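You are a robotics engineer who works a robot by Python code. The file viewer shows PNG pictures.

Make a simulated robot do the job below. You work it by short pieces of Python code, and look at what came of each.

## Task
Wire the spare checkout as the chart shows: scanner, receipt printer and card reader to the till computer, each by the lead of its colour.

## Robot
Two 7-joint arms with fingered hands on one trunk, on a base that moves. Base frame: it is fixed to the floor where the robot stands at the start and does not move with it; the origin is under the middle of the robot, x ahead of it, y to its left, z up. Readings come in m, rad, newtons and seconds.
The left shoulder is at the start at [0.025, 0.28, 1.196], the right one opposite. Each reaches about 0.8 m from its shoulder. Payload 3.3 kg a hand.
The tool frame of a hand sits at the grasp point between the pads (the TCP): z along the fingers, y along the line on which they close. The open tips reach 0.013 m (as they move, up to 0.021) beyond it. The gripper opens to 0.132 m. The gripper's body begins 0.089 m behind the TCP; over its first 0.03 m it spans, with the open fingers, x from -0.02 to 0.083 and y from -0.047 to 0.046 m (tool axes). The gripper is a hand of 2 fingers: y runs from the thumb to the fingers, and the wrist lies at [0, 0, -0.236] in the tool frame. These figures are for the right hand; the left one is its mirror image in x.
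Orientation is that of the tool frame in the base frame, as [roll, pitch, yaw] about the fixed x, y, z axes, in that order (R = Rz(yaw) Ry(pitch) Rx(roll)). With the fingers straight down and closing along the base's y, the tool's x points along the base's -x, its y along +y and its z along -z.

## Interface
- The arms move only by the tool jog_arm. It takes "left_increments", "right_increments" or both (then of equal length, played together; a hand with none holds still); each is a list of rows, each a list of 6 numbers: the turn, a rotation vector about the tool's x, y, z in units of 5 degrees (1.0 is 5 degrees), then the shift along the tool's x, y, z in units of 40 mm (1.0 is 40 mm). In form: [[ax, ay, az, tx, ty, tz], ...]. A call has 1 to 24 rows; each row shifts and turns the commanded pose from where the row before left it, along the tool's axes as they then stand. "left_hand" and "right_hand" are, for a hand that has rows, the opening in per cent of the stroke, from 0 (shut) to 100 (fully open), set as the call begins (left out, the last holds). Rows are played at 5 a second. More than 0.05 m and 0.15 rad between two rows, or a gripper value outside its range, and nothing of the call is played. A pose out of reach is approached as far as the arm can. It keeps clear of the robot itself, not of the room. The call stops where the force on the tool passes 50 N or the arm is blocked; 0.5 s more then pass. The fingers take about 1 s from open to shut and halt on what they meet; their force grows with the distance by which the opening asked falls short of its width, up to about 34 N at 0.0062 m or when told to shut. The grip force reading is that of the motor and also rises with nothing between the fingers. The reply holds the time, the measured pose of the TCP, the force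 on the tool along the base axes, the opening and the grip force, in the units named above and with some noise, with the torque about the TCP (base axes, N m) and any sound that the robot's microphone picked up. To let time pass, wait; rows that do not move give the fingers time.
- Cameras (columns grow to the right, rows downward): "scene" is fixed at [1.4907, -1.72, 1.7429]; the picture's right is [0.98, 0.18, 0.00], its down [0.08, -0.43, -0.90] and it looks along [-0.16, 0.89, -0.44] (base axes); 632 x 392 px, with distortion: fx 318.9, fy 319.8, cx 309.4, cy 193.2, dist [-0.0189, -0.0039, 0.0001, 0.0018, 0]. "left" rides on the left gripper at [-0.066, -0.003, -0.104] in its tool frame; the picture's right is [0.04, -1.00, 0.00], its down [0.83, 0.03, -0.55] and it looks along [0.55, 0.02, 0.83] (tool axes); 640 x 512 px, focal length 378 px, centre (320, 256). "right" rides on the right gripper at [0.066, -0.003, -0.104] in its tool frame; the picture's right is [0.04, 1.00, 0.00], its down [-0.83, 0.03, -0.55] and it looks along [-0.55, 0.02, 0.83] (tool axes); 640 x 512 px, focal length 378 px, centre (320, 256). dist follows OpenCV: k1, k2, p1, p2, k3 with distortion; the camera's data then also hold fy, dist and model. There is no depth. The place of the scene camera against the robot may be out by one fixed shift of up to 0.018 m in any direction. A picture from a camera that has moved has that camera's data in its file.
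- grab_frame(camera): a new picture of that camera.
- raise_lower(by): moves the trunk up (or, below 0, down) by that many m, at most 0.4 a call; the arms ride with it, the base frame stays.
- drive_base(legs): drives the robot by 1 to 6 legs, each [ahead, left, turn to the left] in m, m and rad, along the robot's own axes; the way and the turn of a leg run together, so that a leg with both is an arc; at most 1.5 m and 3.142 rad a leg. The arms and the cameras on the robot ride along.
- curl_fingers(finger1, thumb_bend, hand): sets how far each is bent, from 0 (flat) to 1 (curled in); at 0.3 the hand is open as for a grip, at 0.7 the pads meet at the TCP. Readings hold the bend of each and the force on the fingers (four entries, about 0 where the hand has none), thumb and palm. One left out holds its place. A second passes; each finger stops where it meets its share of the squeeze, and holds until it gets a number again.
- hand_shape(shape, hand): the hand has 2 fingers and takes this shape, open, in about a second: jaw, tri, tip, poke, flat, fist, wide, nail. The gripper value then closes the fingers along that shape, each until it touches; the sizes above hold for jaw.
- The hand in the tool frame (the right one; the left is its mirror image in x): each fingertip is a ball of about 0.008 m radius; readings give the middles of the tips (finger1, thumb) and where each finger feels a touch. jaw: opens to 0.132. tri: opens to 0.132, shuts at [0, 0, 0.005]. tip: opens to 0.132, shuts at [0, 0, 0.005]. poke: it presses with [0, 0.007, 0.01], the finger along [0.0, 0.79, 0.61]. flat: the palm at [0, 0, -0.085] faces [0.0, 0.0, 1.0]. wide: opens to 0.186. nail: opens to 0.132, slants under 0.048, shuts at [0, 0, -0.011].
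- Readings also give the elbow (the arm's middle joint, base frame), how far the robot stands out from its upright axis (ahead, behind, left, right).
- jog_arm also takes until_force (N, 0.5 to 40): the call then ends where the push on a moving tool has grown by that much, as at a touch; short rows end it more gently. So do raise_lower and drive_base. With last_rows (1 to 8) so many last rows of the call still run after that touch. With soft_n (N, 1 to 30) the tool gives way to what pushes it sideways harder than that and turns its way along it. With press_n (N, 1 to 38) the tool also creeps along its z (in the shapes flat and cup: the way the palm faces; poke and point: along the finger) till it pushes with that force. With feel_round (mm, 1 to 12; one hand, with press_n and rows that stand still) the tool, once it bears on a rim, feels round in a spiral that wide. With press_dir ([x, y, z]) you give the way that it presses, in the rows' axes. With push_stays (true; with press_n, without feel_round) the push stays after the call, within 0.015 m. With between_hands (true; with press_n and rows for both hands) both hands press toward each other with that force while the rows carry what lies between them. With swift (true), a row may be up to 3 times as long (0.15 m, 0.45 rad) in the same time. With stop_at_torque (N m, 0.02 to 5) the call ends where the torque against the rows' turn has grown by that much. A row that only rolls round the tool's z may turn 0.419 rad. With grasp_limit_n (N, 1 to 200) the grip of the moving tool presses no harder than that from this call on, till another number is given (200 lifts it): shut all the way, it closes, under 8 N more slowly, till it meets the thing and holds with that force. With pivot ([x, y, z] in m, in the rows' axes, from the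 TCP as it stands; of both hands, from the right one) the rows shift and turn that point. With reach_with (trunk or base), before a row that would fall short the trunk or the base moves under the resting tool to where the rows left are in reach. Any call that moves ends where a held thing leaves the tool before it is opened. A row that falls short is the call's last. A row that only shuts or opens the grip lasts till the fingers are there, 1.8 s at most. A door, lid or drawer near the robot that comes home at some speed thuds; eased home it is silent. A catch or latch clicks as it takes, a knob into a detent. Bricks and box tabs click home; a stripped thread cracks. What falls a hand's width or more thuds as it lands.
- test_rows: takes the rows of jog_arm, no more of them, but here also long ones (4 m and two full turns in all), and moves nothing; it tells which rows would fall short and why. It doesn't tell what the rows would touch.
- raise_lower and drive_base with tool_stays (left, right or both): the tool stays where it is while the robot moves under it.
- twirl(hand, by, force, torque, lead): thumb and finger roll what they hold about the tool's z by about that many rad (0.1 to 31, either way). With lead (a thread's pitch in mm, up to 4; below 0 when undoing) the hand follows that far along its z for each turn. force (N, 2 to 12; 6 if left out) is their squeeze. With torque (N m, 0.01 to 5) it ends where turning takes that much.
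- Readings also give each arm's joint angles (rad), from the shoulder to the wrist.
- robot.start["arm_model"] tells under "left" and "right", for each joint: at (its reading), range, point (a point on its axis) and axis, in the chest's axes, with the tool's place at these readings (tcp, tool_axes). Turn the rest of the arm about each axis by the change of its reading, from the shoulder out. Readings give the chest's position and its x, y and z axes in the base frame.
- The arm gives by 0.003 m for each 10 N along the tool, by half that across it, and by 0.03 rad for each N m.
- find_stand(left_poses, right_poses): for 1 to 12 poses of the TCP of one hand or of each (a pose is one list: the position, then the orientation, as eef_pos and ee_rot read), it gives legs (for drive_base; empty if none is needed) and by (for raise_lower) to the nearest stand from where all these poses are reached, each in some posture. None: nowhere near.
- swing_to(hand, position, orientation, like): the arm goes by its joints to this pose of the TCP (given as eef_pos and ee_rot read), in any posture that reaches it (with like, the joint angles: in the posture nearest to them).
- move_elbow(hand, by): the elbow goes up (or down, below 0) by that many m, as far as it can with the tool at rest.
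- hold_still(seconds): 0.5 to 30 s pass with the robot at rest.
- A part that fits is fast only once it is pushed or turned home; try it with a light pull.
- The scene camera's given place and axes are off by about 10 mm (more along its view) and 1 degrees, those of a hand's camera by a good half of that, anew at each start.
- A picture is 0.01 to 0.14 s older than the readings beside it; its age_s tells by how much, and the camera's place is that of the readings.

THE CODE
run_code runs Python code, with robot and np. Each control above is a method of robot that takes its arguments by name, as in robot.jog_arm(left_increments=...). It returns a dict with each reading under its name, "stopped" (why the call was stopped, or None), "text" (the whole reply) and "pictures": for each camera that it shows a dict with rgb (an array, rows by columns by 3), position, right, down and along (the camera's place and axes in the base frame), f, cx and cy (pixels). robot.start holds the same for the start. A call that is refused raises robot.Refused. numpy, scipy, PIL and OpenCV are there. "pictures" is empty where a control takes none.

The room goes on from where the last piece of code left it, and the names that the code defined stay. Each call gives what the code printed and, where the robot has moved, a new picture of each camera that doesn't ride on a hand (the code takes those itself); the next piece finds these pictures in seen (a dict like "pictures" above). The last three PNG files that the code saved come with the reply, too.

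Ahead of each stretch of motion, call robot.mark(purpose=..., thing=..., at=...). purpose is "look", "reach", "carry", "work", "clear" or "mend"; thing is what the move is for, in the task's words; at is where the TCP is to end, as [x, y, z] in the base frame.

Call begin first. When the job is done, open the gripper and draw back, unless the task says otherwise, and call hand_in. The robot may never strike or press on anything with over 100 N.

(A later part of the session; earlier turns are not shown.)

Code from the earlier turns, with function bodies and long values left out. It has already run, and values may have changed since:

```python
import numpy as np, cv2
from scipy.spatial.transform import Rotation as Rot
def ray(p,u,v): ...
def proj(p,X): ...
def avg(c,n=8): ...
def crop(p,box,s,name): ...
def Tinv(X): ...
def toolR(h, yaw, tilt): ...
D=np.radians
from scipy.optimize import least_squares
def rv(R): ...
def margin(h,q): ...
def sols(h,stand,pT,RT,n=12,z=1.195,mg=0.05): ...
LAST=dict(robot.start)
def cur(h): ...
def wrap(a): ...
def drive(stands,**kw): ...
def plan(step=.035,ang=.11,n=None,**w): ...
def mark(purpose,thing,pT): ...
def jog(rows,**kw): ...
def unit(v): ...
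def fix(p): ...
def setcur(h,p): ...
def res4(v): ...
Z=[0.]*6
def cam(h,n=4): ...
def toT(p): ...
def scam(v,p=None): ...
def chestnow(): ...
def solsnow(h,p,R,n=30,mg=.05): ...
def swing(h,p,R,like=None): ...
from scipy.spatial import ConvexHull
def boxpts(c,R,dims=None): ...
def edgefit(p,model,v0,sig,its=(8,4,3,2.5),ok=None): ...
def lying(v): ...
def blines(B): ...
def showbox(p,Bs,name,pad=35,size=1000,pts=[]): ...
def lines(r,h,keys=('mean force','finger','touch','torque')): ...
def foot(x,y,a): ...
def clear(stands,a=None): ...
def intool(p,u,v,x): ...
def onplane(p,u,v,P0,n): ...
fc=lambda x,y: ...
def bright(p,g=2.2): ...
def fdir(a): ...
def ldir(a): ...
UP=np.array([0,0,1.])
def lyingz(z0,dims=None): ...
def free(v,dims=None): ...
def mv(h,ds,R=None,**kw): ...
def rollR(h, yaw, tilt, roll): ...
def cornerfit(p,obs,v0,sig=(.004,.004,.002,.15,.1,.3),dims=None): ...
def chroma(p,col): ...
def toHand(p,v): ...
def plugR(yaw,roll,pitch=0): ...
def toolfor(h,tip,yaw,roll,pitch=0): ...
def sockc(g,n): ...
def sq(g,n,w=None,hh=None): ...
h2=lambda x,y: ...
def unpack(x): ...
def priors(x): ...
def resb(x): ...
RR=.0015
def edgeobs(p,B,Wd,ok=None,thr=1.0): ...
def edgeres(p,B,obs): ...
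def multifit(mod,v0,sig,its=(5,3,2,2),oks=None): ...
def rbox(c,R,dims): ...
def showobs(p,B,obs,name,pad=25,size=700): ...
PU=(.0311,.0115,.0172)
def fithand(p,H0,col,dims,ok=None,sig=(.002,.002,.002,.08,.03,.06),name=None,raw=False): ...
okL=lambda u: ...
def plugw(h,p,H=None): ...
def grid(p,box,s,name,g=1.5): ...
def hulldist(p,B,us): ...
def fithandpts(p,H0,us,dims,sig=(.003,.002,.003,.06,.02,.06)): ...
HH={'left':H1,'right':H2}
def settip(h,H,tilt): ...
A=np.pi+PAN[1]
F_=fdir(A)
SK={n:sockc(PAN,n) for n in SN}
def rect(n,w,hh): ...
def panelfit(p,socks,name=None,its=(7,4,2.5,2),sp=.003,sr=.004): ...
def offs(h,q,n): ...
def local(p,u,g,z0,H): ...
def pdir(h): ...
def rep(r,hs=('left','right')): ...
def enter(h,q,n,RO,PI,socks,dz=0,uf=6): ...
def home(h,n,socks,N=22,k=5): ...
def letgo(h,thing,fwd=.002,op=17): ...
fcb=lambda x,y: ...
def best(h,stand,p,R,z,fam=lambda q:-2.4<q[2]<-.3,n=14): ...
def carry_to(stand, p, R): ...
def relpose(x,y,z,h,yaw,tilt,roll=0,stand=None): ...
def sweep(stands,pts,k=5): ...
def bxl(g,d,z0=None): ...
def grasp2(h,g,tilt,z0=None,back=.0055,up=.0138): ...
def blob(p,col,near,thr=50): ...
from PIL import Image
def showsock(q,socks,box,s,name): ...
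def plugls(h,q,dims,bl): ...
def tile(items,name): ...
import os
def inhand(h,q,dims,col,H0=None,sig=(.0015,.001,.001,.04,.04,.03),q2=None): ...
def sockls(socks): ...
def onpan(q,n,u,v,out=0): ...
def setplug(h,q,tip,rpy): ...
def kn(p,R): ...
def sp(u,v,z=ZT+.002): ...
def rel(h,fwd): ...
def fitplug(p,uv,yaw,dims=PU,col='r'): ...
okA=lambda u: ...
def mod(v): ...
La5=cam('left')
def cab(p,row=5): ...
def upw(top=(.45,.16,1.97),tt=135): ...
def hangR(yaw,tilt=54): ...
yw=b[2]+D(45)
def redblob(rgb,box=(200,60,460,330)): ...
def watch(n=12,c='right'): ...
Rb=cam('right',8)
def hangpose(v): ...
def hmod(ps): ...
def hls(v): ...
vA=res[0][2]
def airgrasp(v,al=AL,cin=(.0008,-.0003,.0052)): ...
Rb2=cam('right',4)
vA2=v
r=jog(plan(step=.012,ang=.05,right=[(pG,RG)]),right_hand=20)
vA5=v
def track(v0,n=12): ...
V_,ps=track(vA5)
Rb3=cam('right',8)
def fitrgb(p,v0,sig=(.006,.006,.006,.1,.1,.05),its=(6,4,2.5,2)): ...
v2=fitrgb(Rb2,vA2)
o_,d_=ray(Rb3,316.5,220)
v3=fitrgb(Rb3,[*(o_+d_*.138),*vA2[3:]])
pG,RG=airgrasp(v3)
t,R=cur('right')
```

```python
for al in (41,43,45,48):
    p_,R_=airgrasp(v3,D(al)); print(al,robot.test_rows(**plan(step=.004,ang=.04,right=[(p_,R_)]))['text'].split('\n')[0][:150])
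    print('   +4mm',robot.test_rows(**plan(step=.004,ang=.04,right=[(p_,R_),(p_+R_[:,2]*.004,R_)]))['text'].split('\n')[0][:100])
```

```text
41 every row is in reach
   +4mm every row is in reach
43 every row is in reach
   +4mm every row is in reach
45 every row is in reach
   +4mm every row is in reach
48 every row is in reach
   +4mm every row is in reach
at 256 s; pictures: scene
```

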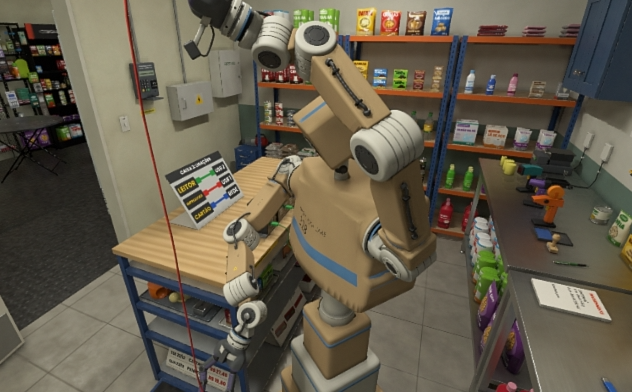

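```python
AL=D(43); pG,RG=airgrasp(v3,AL)
mark('reach','red lead',pG)
r=jog(plan(step=.004,ang=.04,right=[(pG,RG)])); lines(r,'right',('touch',)); print(cur('right')[0]-pG)
Rb4=cam('right',4); v4=fitrgb(Rb4,v3,its=(8,5,2.5,2))
tile([(Rb4,(240,110,400,310),4.5,hls(v4))],'a.png'); os.remove('t.png')
```

```text
t 257.3 stopped: None base [ 1.549 -0.579] -127.8 chest z 1.3127 out [0.506, 0.301, 0.363, 0.341]
  right [ 1.3307 -1.0096  0.892 ] yaw -101.6 tilt 47.1 roll -11.8 F [-0.2 -0.   0.5] w 0.0253 g 0.1 q [1.042, -0.216, -1.765, 1.082, -0.435, -1.011, 0.152] elb [ 1.24 -0.66  1.17]
[]
[ 0.0004  0.0028 -0.0016]
[ 1.3278 -1.0169  0.8875] [-20.9   0.7 -12.3] in hand [-0.1 -0.7  8.5] 117 0.12
at 257 s; pictures: scene, a.png
```

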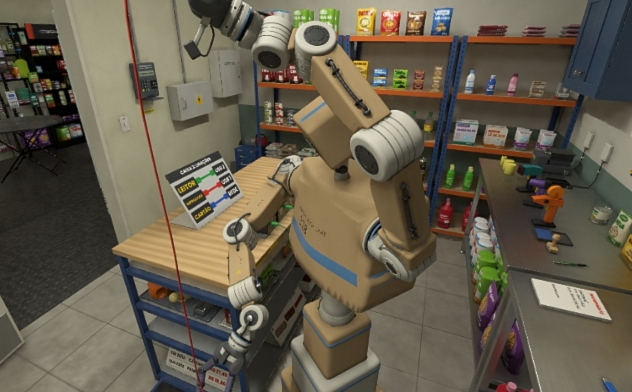

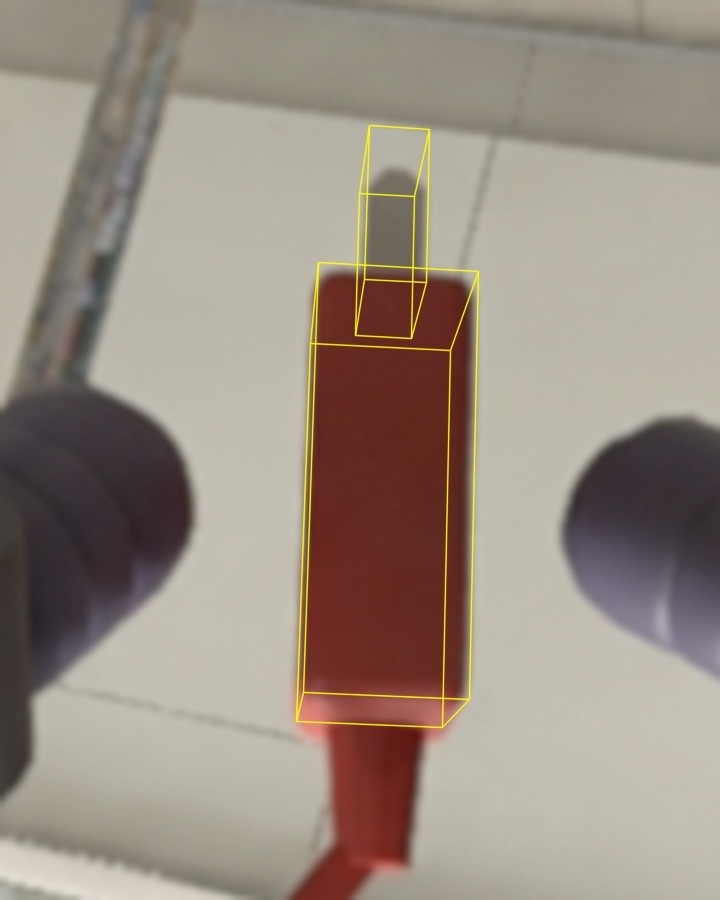

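```python
vi=v4.copy(); vi[4]=D(-4); o_=Rb4['position']; vi[:3]=o_+(v4[:3]-o_)*.985+UP*.0006
v4=fitrgb(Rb4,vi,sig=(.003,.003,.003,.05,.03,.03),its=(3,2.5,2))
r=jog({'right_increments':[Z]},right_hand=0); lines(r,'right',('touch','finger'))
Rb5=cam('right',6); crop(Rb5,(240,110,400,330),4.5,'a.png')
```

```text
[ 1.3287 -1.0135  0.8891] [-18.9  -4.1 -11.9] in hand [ 1.2 -0.8  4.8] 115 0.12
t 258.7 stopped: None base [ 1.549 -0.579] -127.8 chest z 1.3127 out [0.499, 0.301, 0.363, 0.341]
  right [ 1.3309 -1.0096  0.8919] yaw -101.6 tilt 47.1 roll -11.8 F [-0.2 -0.   0.3] w 0.0079 g 33.7 q [1.042, -0.216, -1.765, 1.082, -0.435, -1.011, 0.152] elb [ 1.24 -0.66  1.17]
['right_finger forces: [32.3, 0.0, 0.1, 0.1, 32.4, 0.1]', 'right_fingertips: [[-0.0005, 0.0118, 0.0055], [0.0001, -0.0087, 0.0031]]', 'right_touch: [[0.0008, 0.0084, 0.0042], [-0.0001, -0.0036, 0.0039]]']
at 259 s; pictures: scene, a.png
```

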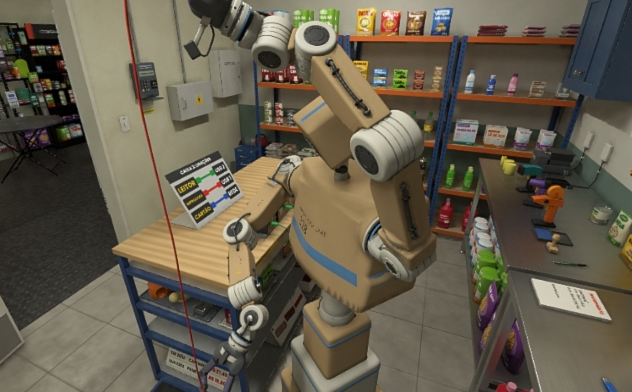

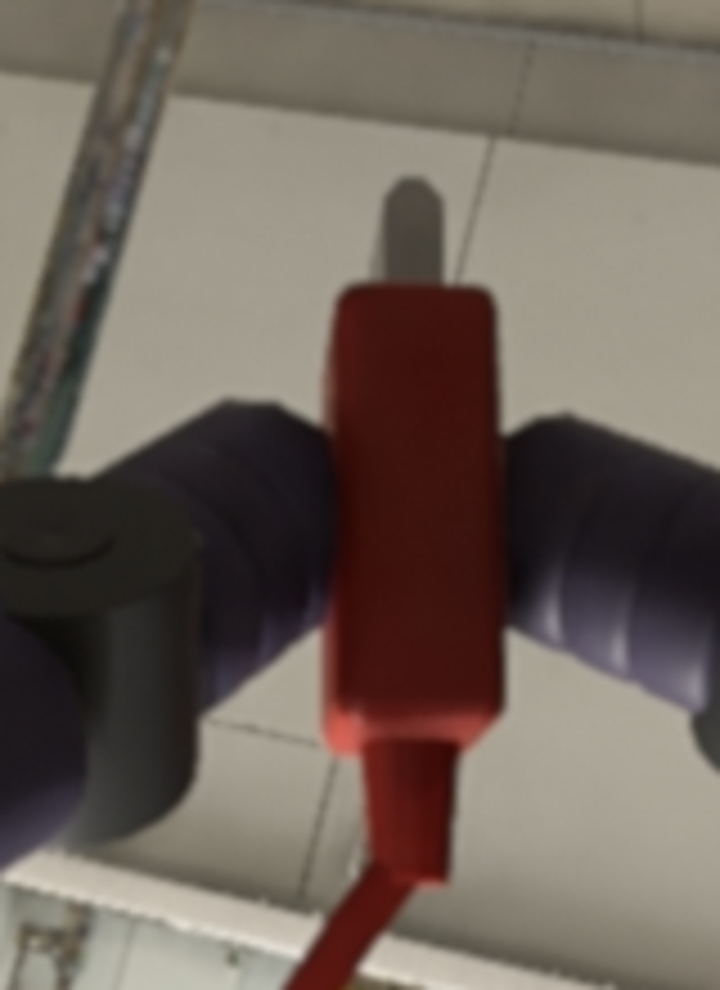

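```python
TIP=.0275; BU=(.012,.0045,.012)
okF=lambda u:not(200<u[1]<252)
v,O,s=multifit(hmod([Rb5]),v4+np.r_[Rb5['tool'][1][:,1]*.002,0,0,0],(.002,.002,.002,.1,.03,.06),its=(6,4,2.5,2),oks=[okF]); t,R=Rb5['tool']; c,Rp=hangpose(v)
HH['right']=(R.T@(c-t),R.T@Rp); print((HH['right'][0]*1e3).round(1),HH['right'][1].round(3),np.median(np.abs(s.fun)))
La=cam('left',6)
HH['left']=(np.array([.0012,0,.0075]),toolR('left',0,D(36)).T)
tile([(Rb5,(280,130,380,330),5,plugls('right',Rb5,PU,BU)),(La,(270,140,350,300),6,plugls('left',La,PU,BU))],'a.png'); os.remove('t.png')
S4=(1.612,.10,A)
cl=toolfor('left',SK['U1']-F_*.085+UP*.085,A,D(-55),0); cr=toolfor('right',SK['PR']-F_*.10+UP*.085,A,D(-105),D(12))
CL=carry_to(S4,*cl); CR=carry_to(S4,*cr); print(cl[0],cr[0],CL[0],CR[0],CR[1].round(2))
print('rot right',np.degrees(np.linalg.norm(rv(cur('right')[1].T@CR[1]))))
wl=[relpose(.45,.17,1.6,'left',-6,85,-5),relpose(.44,.23,1.33,'left',0,52,-25),CL]
rows=plan(step=.045,ang=.12,left=wl,right=[CR]); print(len(rows['left_increments'])); print(robot.test_rows(**rows)['text'])
for q,e in sols('right',S4,*toolfor('right',SK['PR'],A,D(-92),D(2)),14,1.313): print(q.round(2),e.round(2),round(margin('right',q),2))
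```

```text
[-0.4  1.2  7.2] [[ 0.697 -0.025 -0.717]
 [-0.044  0.996 -0.077]
 [ 0.716  0.086  0.693]] 0.13349213460496623
[ 1.2232 -0.1195  1.038 ] [1.2027 0.3413 1.0447] [ 1.4526 -1.0146  1.038 ] [ 1.0961 -0.7219  1.0447] [[-0.99 -0.12  0.12]
 [-0.15  0.39 -0.91]
 [ 0.06 -0.91 -0.41]]
rot right 98.34090367368277
19
every row is in reach
left fingertips at the last pose, as now bent (base frame): [[1.228, -1.262, 1.048], [1.237, -1.272, 1.03]]
right fingertips at the last pose, as now bent (base frame): [[0.939, -0.917, 1.032], [0.94, -0.924, 1.052]]
[ 0.34  0.91 -0.98  1.37  0.15  0.52 -2.28] [1.47 0.59 1.14] 0.72
[ 0.29  0.89 -0.86  1.38  0.04  0.53 -2.35] [1.48 0.59 1.13] 0.65
[ 0.18  0.8  -0.56  1.37 -0.24  0.52 -2.53] [1.49 0.57 1.11] 0.48
[ 0.12  0.63 -0.19  1.32 -0.64  0.44 -2.79] [1.5  0.54 1.08] 0.21
[ 1.03  0.8  -2.43  1.17  1.16  0.19 -1.61] [1.38 0.56 1.18] 0.13
[ 1.03  0.79 -2.44  1.17  1.16  0.18 -1.6 ] [1.38 0.56 1.18] 0.13
[ 0.26  0.23  0.62  1.05 -1.41 -0.08  2.95] [1.47 0.45 1.05] 0.05
[ 0.12  0.52  0.02  1.26 -0.88  0.35 -2.95] [1.5  0.52 1.07] 0.05
at 259 s; pictures: scene, a.png
```

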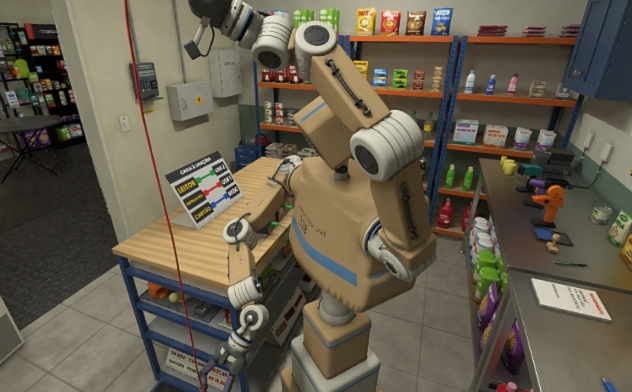

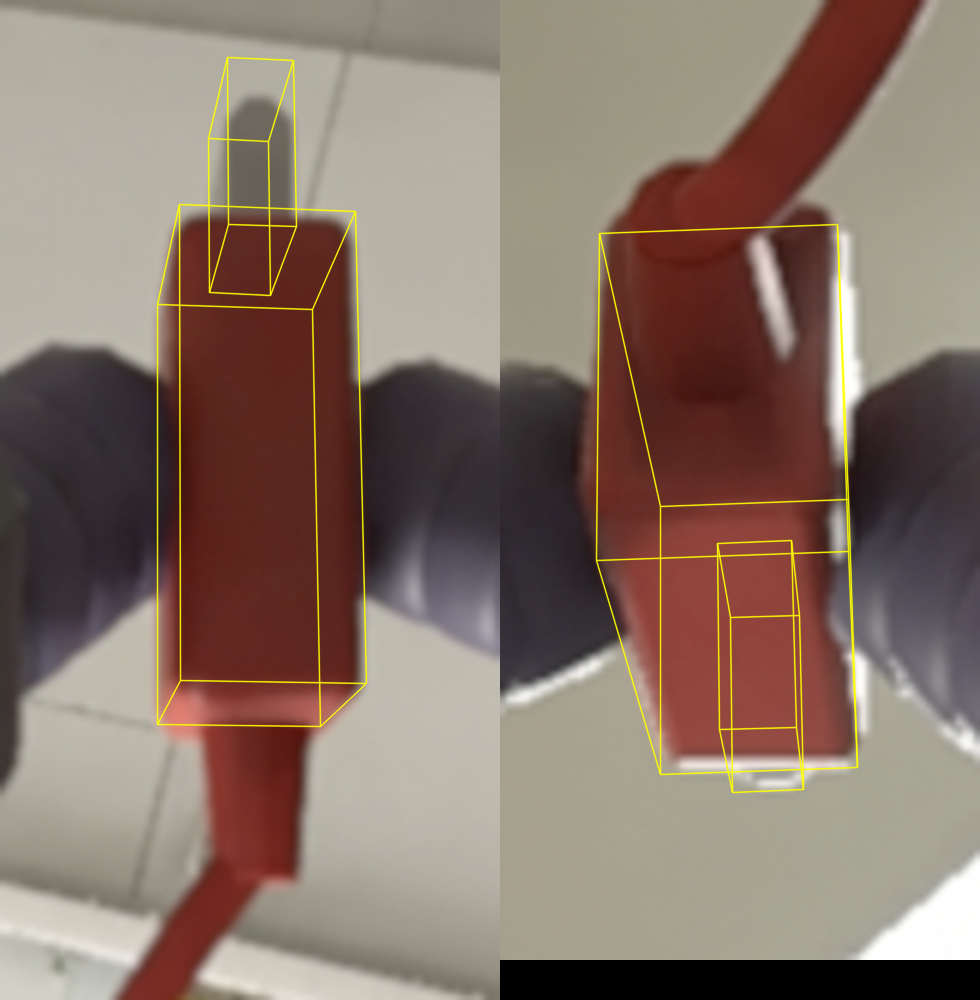

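```python
mark('carry','red lead',CR[0])
r=jog(rows)
S=avg('scene',2); crop(S,(130,150,430,392),4,'a.png')
L1=(1.635,-.47,D(192)); clear([L1,S4]); 
tt,RR2=cur('right'); sweep([L1,S4],[cur('left')[0],tt,tt+RR2@np.array([.066,0,-.104])],4)
```

```text
t 263.8 stopped: None base [ 1.549 -0.579] -127.8 chest z 1.3118 out [0.422, 0.301, 0.615, 0.635]
  left [ 1.452  -1.0139  1.0445] yaw -149.3 tilt 62.0 roll 54.7 F [ 0.4 -0.3 -0.6] w 0.0082 g 15.0 q [1.396, 1.239, -2.03, 2.239, 0.058, -0.25, 0.827] elb [ 1.9  -1.02  1.28]
  right [ 1.0976 -0.721   1.047 ] yaw -57.0 tilt 66.4 roll -66.1 F [1.  0.6 0.4] w 0.0078 g 33.9 q [1.665, 1.47, -2.419, 2.173, 0.204, 0.037, -2.08] elb [ 1.06 -0.28  1.3 ]
[-0.13 -0.05 -0.7 ] {'table': 0.03, 'counter': 0.177, 'trolley': 0.048}
[-0.06 -0.57 -0.14] {'table': 0.141, 'counter': 0.177}
   [ 1.39 -0.96  1.04] [ 1.09 -0.61  1.05] [ 1.03 -0.51  1.09]
   [ 1.34 -0.89  1.04] [ 1.11 -0.5   1.05] [ 1.07 -0.39  1.09]
   [ 1.3  -0.82  1.04] [ 1.14 -0.39  1.05] [ 1.12 -0.28  1.09]
   [ 1.28 -0.74  1.04] [ 1.2  -0.29  1.05] [ 1.19 -0.17  1.09]
   [ 1.26 -0.59  1.04] [ 1.19 -0.13  1.05] [ 1.19 -0.02  1.09]
   [ 1.24 -0.43  1.04] [1.19 0.03 1.05] [1.19 0.14 1.09]
   [ 1.23 -0.27  1.04] [1.19 0.18 1.05] [1.2  0.3  1.09]
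   [ 1.22 -0.12  1.04] [1.2  0.34 1.05] [1.22 0.45 1.09]
at 264 s; pictures: scene, a.png
```

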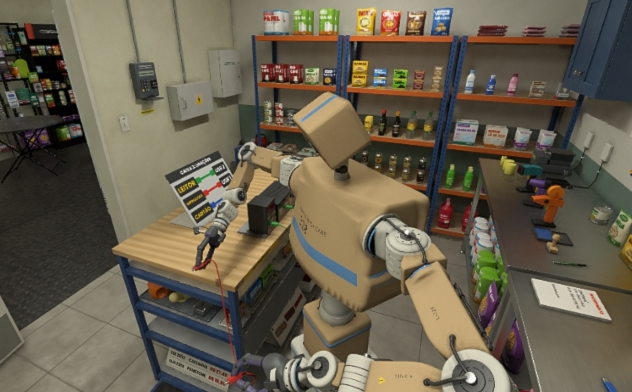

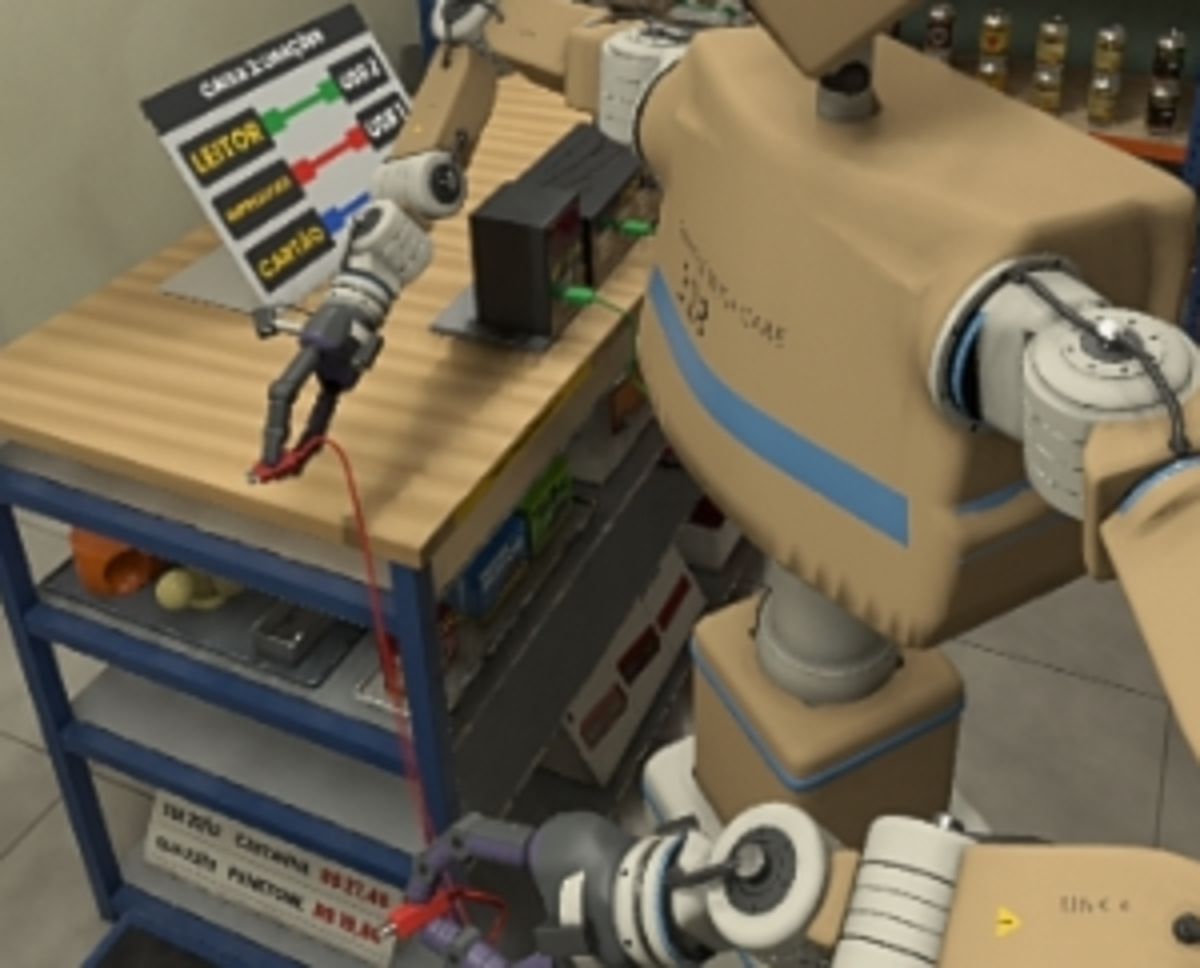

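```python
L1=(1.70,-.56,D(200)); clear([L1,S4]); 
tail=tt+np.array([.045,.04,0])
sweep([L1,S4],[cur('left')[0],tt,tail,tt+RR2@np.array([.066,0,-.104])],6)
```

```text
[-0.13  0.07 -0.56] {'table': 0.03, 'counter': 0.094, 'trolley': 0.048}
[-0.05 -0.67 -0.28] {'table': 0.143, 'counter': 0.094}
   [ 1.44 -0.99  1.04] [ 1.11 -0.67  1.05] [ 1.16 -0.63  1.05] [ 1.04 -0.58  1.09]
   [ 1.42 -0.97  1.04] [ 1.13 -0.62  1.05] [ 1.18 -0.59  1.05] [ 1.07 -0.52  1.09]
   [ 1.41 -0.95  1.04] [ 1.15 -0.57  1.05] [ 1.2  -0.54  1.05] [ 1.1  -0.47  1.09]
   [ 1.4  -0.93  1.04] [ 1.18 -0.52  1.05] [ 1.23 -0.5   1.05] [ 1.14 -0.42  1.09]
   [ 1.39 -0.9   1.04] [ 1.21 -0.48  1.05] [ 1.27 -0.46  1.05] [ 1.18 -0.37  1.09]
   [ 1.39 -0.88  1.04] [ 1.24 -0.44  1.05] [ 1.3  -0.43  1.05] [ 1.22 -0.33  1.09]
   [ 1.34 -0.75  1.04] [ 1.22 -0.31  1.05] [ 1.28 -0.3   1.05] [ 1.21 -0.2   1.09]
   [ 1.31 -0.63  1.04] [ 1.21 -0.18  1.05] [ 1.27 -0.18  1.05] [ 1.2  -0.07  1.09]
   [ 1.28 -0.5   1.04] [ 1.2  -0.05  1.05] [ 1.26 -0.05  1.05] [1.19 0.06 1.09]
   [ 1.25 -0.38  1.04] [1.19 0.08 1.05] [1.25 0.08 1.05] [1.19 0.19 1.09]
   [ 1.24 -0.25  1.04] [1.2  0.21 1.05] [1.26 0.21 1.05] [1.2  0.32 1.09]
   [ 1.22 -0.12  1.04] [1.2  0.34 1.05] [1.26 0.33 1.05] [1.22 0.45 1.09]
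at 264 s; pictures: none, as the robot has not moved
```

```python
mark('carry','red lead',cl[0])
r=drive([L1,S4])
La=cam('left'); Rb=cam('right')
Image.fromarray(np.hstack([bright(La,1.3)['rgb'],bright(Rb,1.3)['rgb']])).resize((1920,768),Image.LANCZOS).save('a.png')
S=avg('scene',2); crop(S,(220,140,400,300),6,'b.png')
```

```text
t 270.2 stopped: None base [1.612 0.122] 184.0 chest z 1.3132 out [0.423, 0.297, 0.616, 0.635]
  left [ 1.2211 -0.0934  1.0453] yaw 162.3 tilt 62.4 roll 55.1 F [-1.  -0.1  0.3] w 0.0082 g 15.1 q [1.393, 1.243, -2.03, 2.238, 0.065, -0.243, 0.824] elb [ 1.52 -0.44  1.28]
  right [1.2    0.365  1.0466] yaw -104.5 tilt 66.0 roll -65.7 F [0.4 0.2 0. ] w 0.0079 g 33.8 q [1.672, 1.473, -2.416, 2.176, 0.188, 0.03, -2.08] elb [1.5  0.69 1.3 ]
at 271 s; pictures: scene, a.png, b.png
```

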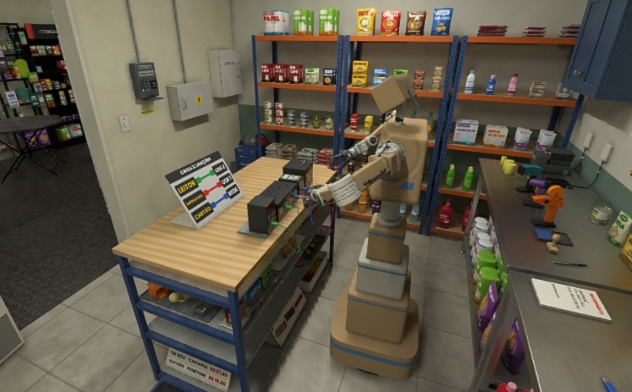

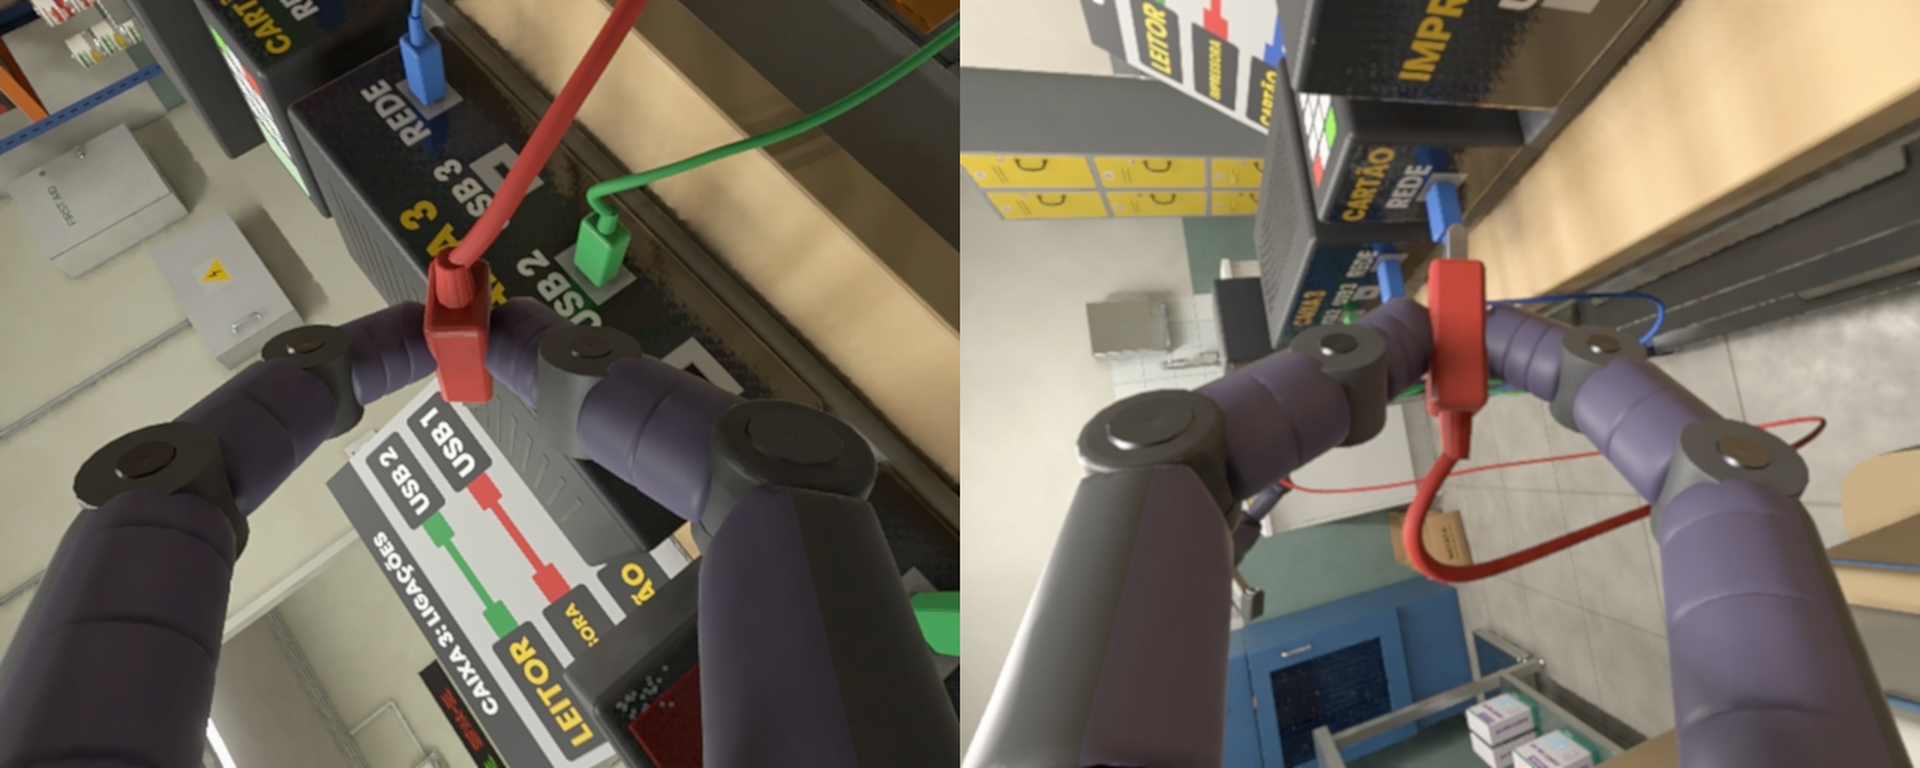

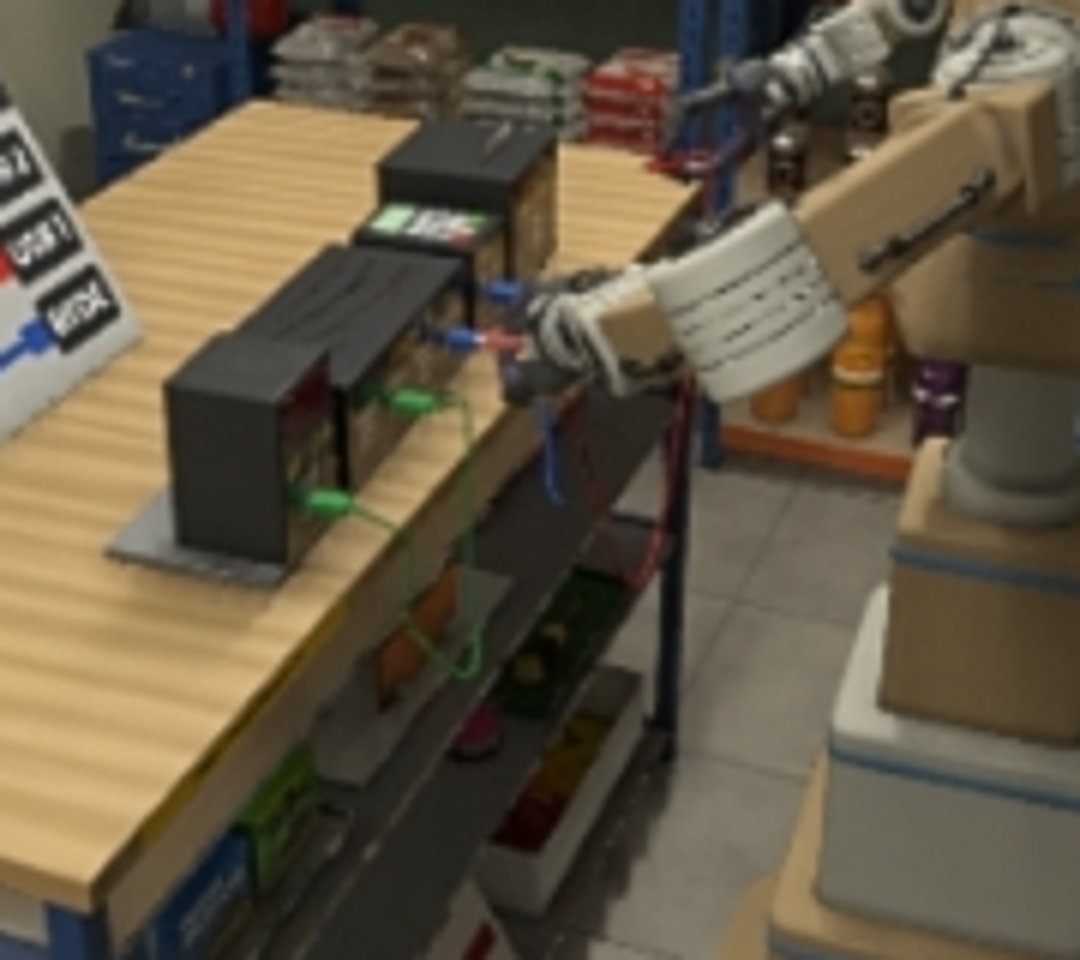

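```python
La=cam('left',8); Rb=cam('right',8)
qa=panelfit(La,['U1','U2','U3','RE'],None)
showsock(qa,['U1','U2','U3','RE','SC'],(220,20,640,440),2.5,'a.png')
def inhand2(h,q,H0,sig,img,ok=None,its=(4,3,2,2)):
    c0,R0h=H0; t,R=q['tool']
    def pose(v): return c0+R0h@v[:3],R0h@Rot.from_rotvec(v[3:6]).as_matrix()
    def mod(v):
        c,Rp=pose(v); return [(img,rbox(t+R@c,R@Rp,PU))]
    v,O,s=multifit(mod,np.zeros(6),sig,its=its,oks=[ok] if ok else None)
    c,Rp=pose(v); print(h,(v[:3]*1e3).round(2),np.degrees(v[3:]).round(2),'c',(c*1e3).round(1),len(s.fun),np.median(np.abs(s.fun)).round(2))
    return c,Rp
def Rflip(al,ro=0,pi=0): return np.array([[np.sin(al),0,np.cos(al)],[0,1,0],[-np.cos(al),0,np.sin(al)]]).T@Rot.from_rotvec([ro,0,pi]).as_matrix()
HH['left']=inhand2('left',La,(np.array([.0002,0,.0075]),toolR('left',0,D(36)).T),(.0012,.001,.001,.05,.03,.04),chroma(La,'r'),ok=lambda u:not(225<u[1]<252))
HH['right']=inhand2('right',Rb,(np.array([.0012,.0012,.005]),Rflip(D(43),D(5),D(-2.5))),(.0015,.001,.0015,.06,.04,.04),chroma(Rb,'r'),ok=lambda u:not(205<u[1]<250))
tile([(La,(270,150,350,290),6.5,plugls('left',La,PU,BU)),(Rb,(290,135,370,310),5.2,plugls('right',Rb,PU,BU))],'b.png'); os.remove('t.png')
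```

```text
panel fit [-1.   0.   0.8] [0.02 0.03 0.04] 130 0.12
left [ 0.88 -0.48  0.19] [ 3.38 -3.31  1.88] c [1.  0.5 7.9] 65 0.38
right [-0.59 -0.69  0.1 ] [-3.74  5.56  0.64] c [0.7 0.5 4.6] 65 0.27
at 271 s; pictures: a.png, b.png
```

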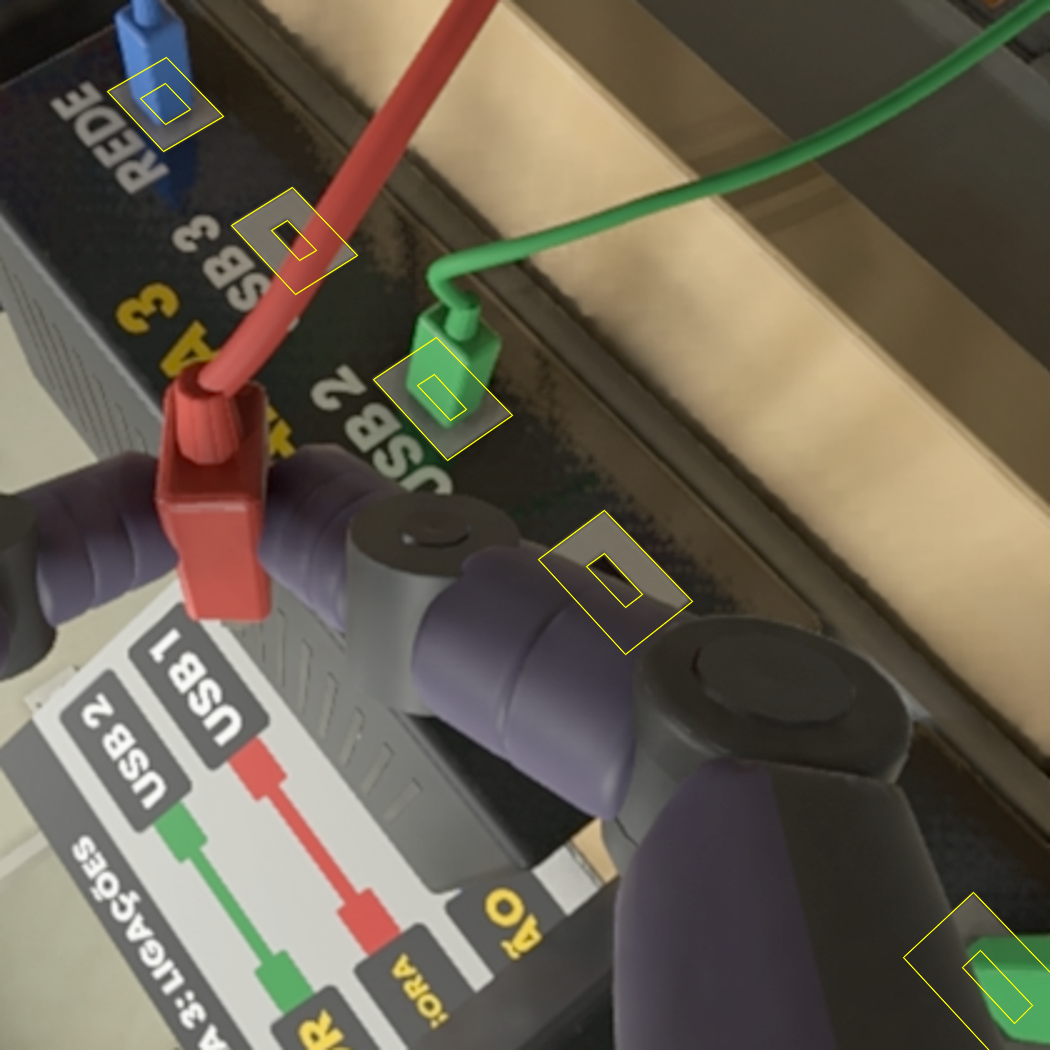

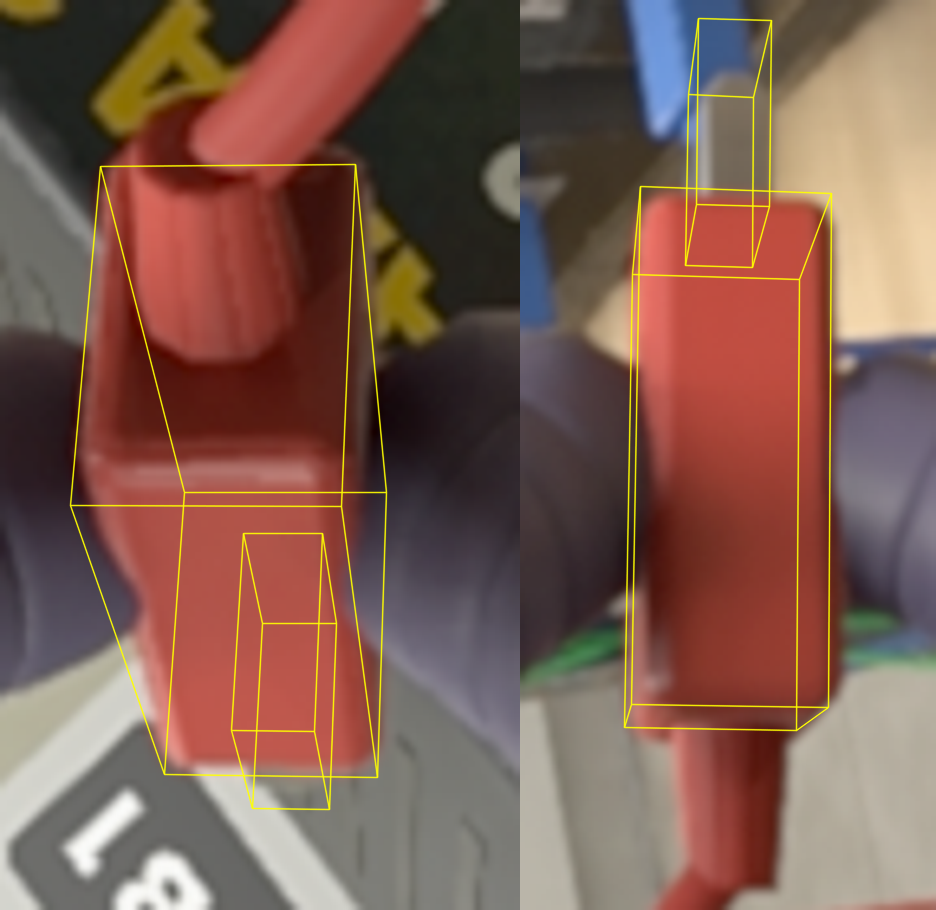

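```python
def grid(p,box,s,g=1.3):
    im=np.array(Image.fromarray(bright(p,g)['rgb']).crop(box).resize((int((box[2]-box[0])*s),int((box[3]-box[1])*s)),Image.BICUBIC))
    for u in range((box[0]//10+1)*10,box[2],10):
        x=int((u+.5-box[0])*s); cv2.line(im,(x,0),(x,12),(255,255,0),1); cv2.putText(im,str(u),(x-14,26),0,.42,(255,255,0),1)
    for v in range((box[1]//10+1)*10,box[3],10):
        y=int((v+.5-box[1])*s); cv2.line(im,(0,y),(12,y),(255,255,0),1); cv2.putText(im,str(v),(14,y+4),0,.42,(255,255,0),1)
    return im
Image.fromarray(np.hstack([grid(Rb,(296,140,366,300),6.5),grid(Rb5,(296,140,366,300),6.5,1.6),grid(La,(270,140,340,300),6.5)])).save('a.png')
for nm,p,xs in [('R',Rb,(314,317)),('R',Rb,(345,348)),('L',La,(300,306)),('L',La,(318,323))]:
    a=p['rgb'][:,xs[0]:xs[1],0].astype(float).mean(1); rr=range(262,284) if nm=='R' else list(range(168,178))+list(range(214,230))+list(range(263,273))
    print(nm,xs,[(v,int(a[v])) for v in rr])
```

```text
R (314, 317) [(262, 97), (263, 102), (264, 113), (265, 131), (266, 141), (267, 137), (268, 131), (269, 131), (270, 137), (271, 143), (272, 147), (273, 151), (274, 153), (275, 149), (276, 142), (277, 143), (278, 144), (279, 141), (280, 137), (281, 135), (282, 133), (283, 130)]
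R (345, 348) [(262, 118), (263, 117), (264, 116), (265, 114), (266, 110), (267, 106), (268, 101), (269, 93), (270, 84), (271, 83), (272, 91), (273, 108), (274, 129), (275, 149), (276, 160), (277, 162), (278, 162), (279, 161), (280, 160), (281, 159), (282, 159), (283, 157)]
L (300, 306) [(168, 153), (169, 164), (170, 169), (171, 172), (172, 173), (173, 168), (174, 154), (175, 120), (176, 80), (177, 62), (214, 58), (215, 59), (216, 64), (217, 78), (218, 90), (219, 89), (220, 105), (221, 138), (222, 153), (223, 147), (224, 148), (225, 148), (226, 150), (227, 151), (228, 152), (229, 152), (263, 170), (264, 170), (265, 168), (266, 157), (267, 167), (268, 196), (269, 191), (270, 172), (271, 157), (272, 141)]
L (318, 323) [(168, 117), (169, 98), (170, 76), (171, 59), (172, 58), (173, 55), (174, 44), (175, 39), (176, 38), (177, 36), (214, 55), (215, 56), (216, 57), (217, 62), (218, 69), (219, 75), (220, 89), (221, 102), (222, 107), (223, 112), (224, 114), (225, 115), (226, 118), (227, 118), (228, 118), (229, 119), (263, 166), (264, 167), (265, 168), (266, 164), (267, 158), (268, 150), (269, 120), (270, 101), (271, 93), (272, 91)]
at 271 s; pictures: a.png
```

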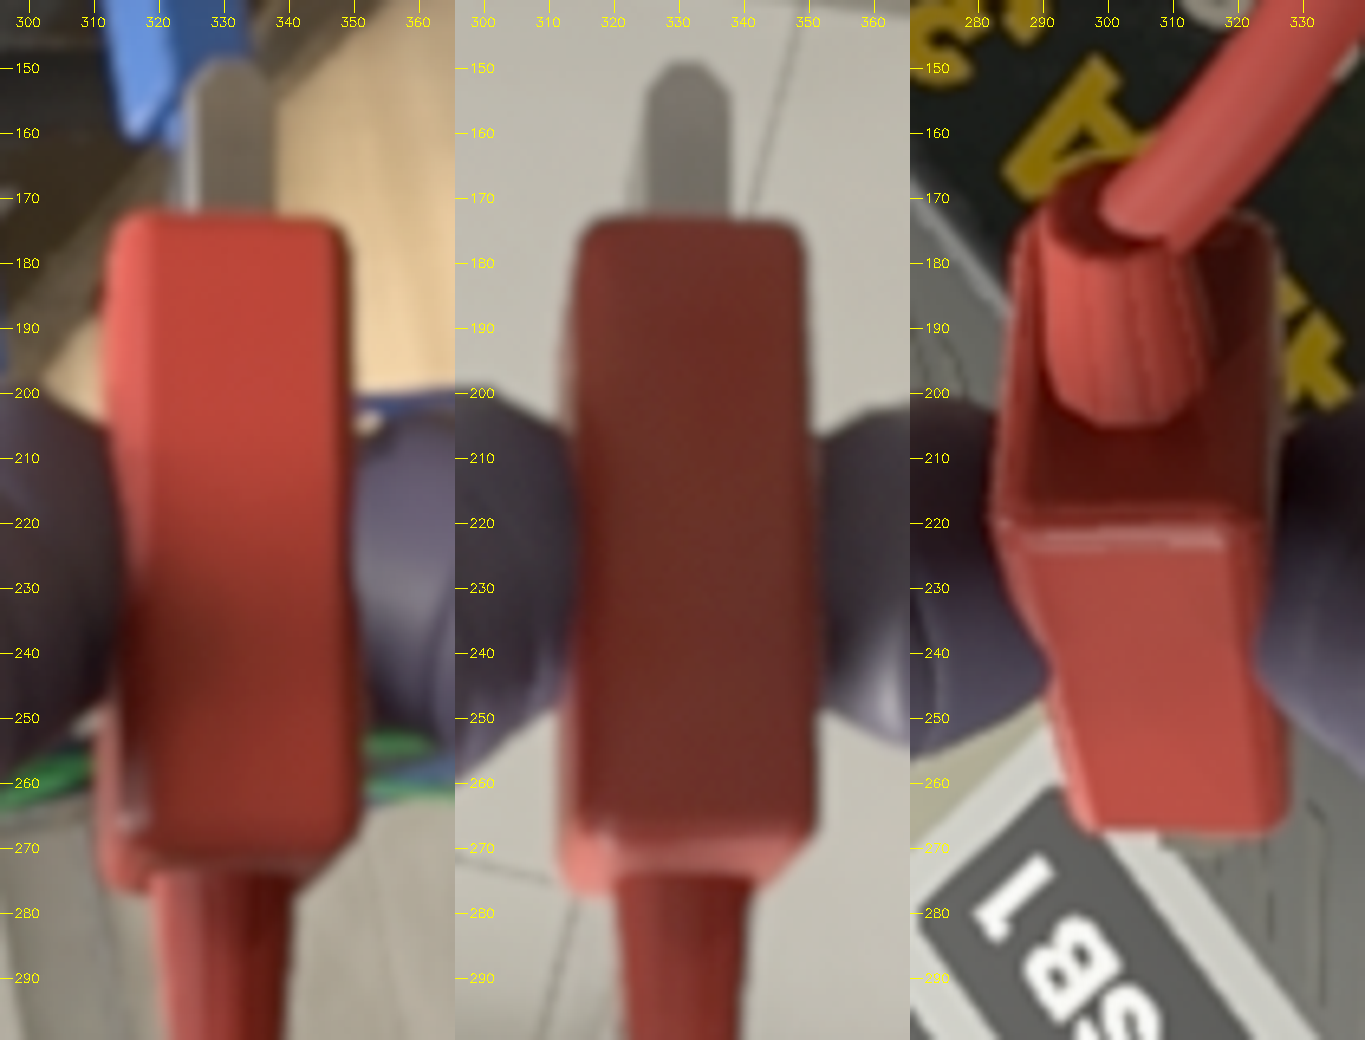

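```python
def sildist(p,B,u):
    U=np.array([proj(p,X) for X in B]); dep=(B-p['position'])@p['along']; hv=ConvexHull(U).vertices; bestd=None; u=np.array(u,float)
    for a,b in zip(hv,np.roll(hv,-1)):
        d=U[b]-U[a]; t=np.clip((u-U[a])@d/(d@d),0,1); dd=np.linalg.norm(u-U[a]-t*d)-RR*p['f']/(dep[a]*(1-t)+dep[b]*t)
        if bestd is None or dd<bestd: bestd=dd
    return bestd
def manfit(h,q,H0,sil,crease=(),sig=(.002,.001,.002,.08,.08,.08)):
    c0,R0h=H0; t,R=q['tool']; sig=np.array(sig)
    def pose(v): return c0+R0h@v[:3],R0h@Rot.from_rotvec(v[3:6]).as_matrix()
    def rs(v):
        c,Rp=pose(v); cw,Rw=t+R@c,R@Rp; B=rbox(cw,Rw,PU); o=[sildist(q,B,u)/.5 for u in sil]
        for (sx,sz),u in crease:
            k=RR*(1-.707); e=[proj(q,cw+Rw@np.array([sx*(PU[0]/2-k),j*.005,sz*(PU[2]/2-k)])) for j in (-1,1)]; d=unit(e[1]-e[0]); w=np.array(u)-e[0]; o.append((d[0]*w[1]-d[1]*w[0])/.8)
        return np.r_[o,v/sig]
    s=least_squares(rs,np.zeros(6),x_scale=sig); v=s.x; c,Rp=pose(v)
    cov=np.sqrt(np.diag(np.linalg.inv(s.jac.T@s.jac)))
    print(h,(v[:3]*1e3).round(2),np.degrees(v[3:]).round(2),'c',(c*1e3).round(1),'res',s.fun[:-6].round(1),'sd',(cov[:3]*1e3).round(1),np.degrees(cov[3:]).round(1)); return c,Rp
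silR=[(320,172.2),(343,173),(349.3,185),(349.8,198),(350.9,258),(311.7,185),(311,197),(310.3,258),(310.7,270),(316,277.3),(346,273.5)]
silL=[(319,171.3),(284.5,185),(283.2,200),(282.3,217),(292.3,255),(294.2,263),(303,267.2),(318,268.3),(327.7,260),(327.7,254),(326.5,185),(326.8,198)]
HH['right']=manfit('right',Rb,(np.array([.0012,.001,.005]),Rflip(D(43),D(3),D(-1))),silR,[((-1,-1),(333,269))])
HH['left']=manfit('left',La,(np.array([.0012,0,.0078]),toolR('left',0,D(36)).T),silL,[((-1,1),(303,220.3)),((-1,1),(320,219.8))])
tile([(La,(270,150,350,290),6.5,plugls('left',La,PU,BU)),(Rb,(290,135,370,310),5.2,plugls('right',Rb,PU,BU))],'b.png'); os.remove('t.png')
```

```text
right [-1.58 -0.33 -1.62] [-0.8   1.74 -1.49] c [1.3 0.8 2.7] res [ 0.3 -0.1 -0.4  0.1  0.2  0.2 -0.4  0.6 -0.2 -0.   0.2  0.2] sd [0.2 0.1 0.5] [0.6 1.  0.3]
left [-2.9  -0.17  0.2 ] [ 2.83 -6.38  1.22] c [-1.   0.2  5.9] res [ 0.3  0.9  0.8 -0.4 -1.2 -0.7 -0.6  1.5 -0.7 -0.9  1.1 -0.   0.4 -0.2] sd [0.7 0.1 0.3] [0.6 0.5 0.4]
at 271 s; pictures: b.png
```

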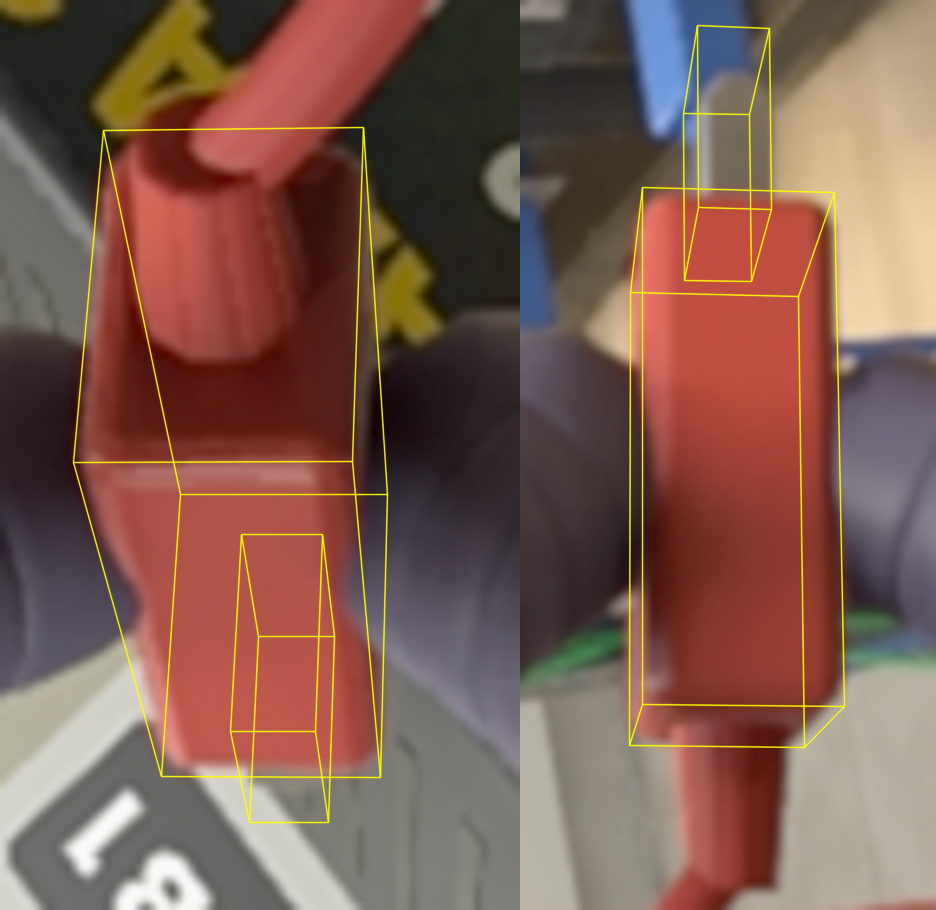

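```python
Image.fromarray(np.hstack([grid(La5,(270,150,340,285),8),grid(La,(270,150,340,285),8)])).save('a.png')
def feats(h,q,H):
    t,R=q['tool']; cw,Rw=t+R@H[0],R@H[1]; B=rbox(cw,Rw,PU); U=np.array([proj(q,X) for X in B]); dep=(B-q['position'])@q['along']; r_=RR*q['f']/dep
    k=RR*(1-.707)
    return np.round([(U[:,1]-r_).min(),proj(q,cw+Rw@np.array([-(PU[0]/2-k),0,PU[2]/2-k]))[1],(U[:,1]+r_).max(),proj(q,cw+Rw@np.array([.0155+.0095,0,.006]))[1],proj(q,cw+Rw@np.array([-.0155-.0125,0,.0]))[1]],1)
for c0 in [(.0012,0,.0078),(0,0,.0065)]:
  for ph in (0,-2,-4,-6):
    Ry=Rot.from_rotvec(toolR('left',0,D(36)).T[:,1]*D(ph)).as_matrix(); pv=np.array([0,0,.004])
    print(c0,ph,feats('left',La,(pv+Ry@(np.array(c0)-pv),Ry@toolR('left',0,D(36)).T)))
```

```text
(0.0012, 0, 0.0078) 0 [178.7 230.8 266.6 268.7 180.2]
(0.0012, 0, 0.0078) -2 [178.3 229.1 268.1 271.1 177.4]
(0.0012, 0, 0.0078) -4 [177.8 227.4 269.6 273.4 174.7]
(0.0012, 0, 0.0078) -6 [177.5 225.7 271.  275.8 172.2]
(0, 0, 0.0065) 0 [176.6 229.3 266.  268.2 177.7]
(0, 0, 0.0065) -2 [175.9 227.4 267.3 270.4 174.6]
(0, 0, 0.0065) -4 [175.2 225.5 268.6 272.6 171.7]
(0, 0, 0.0065) -6 [174.7 223.6 269.8 274.8 168.8]
at 271 s; pictures: a.png
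```

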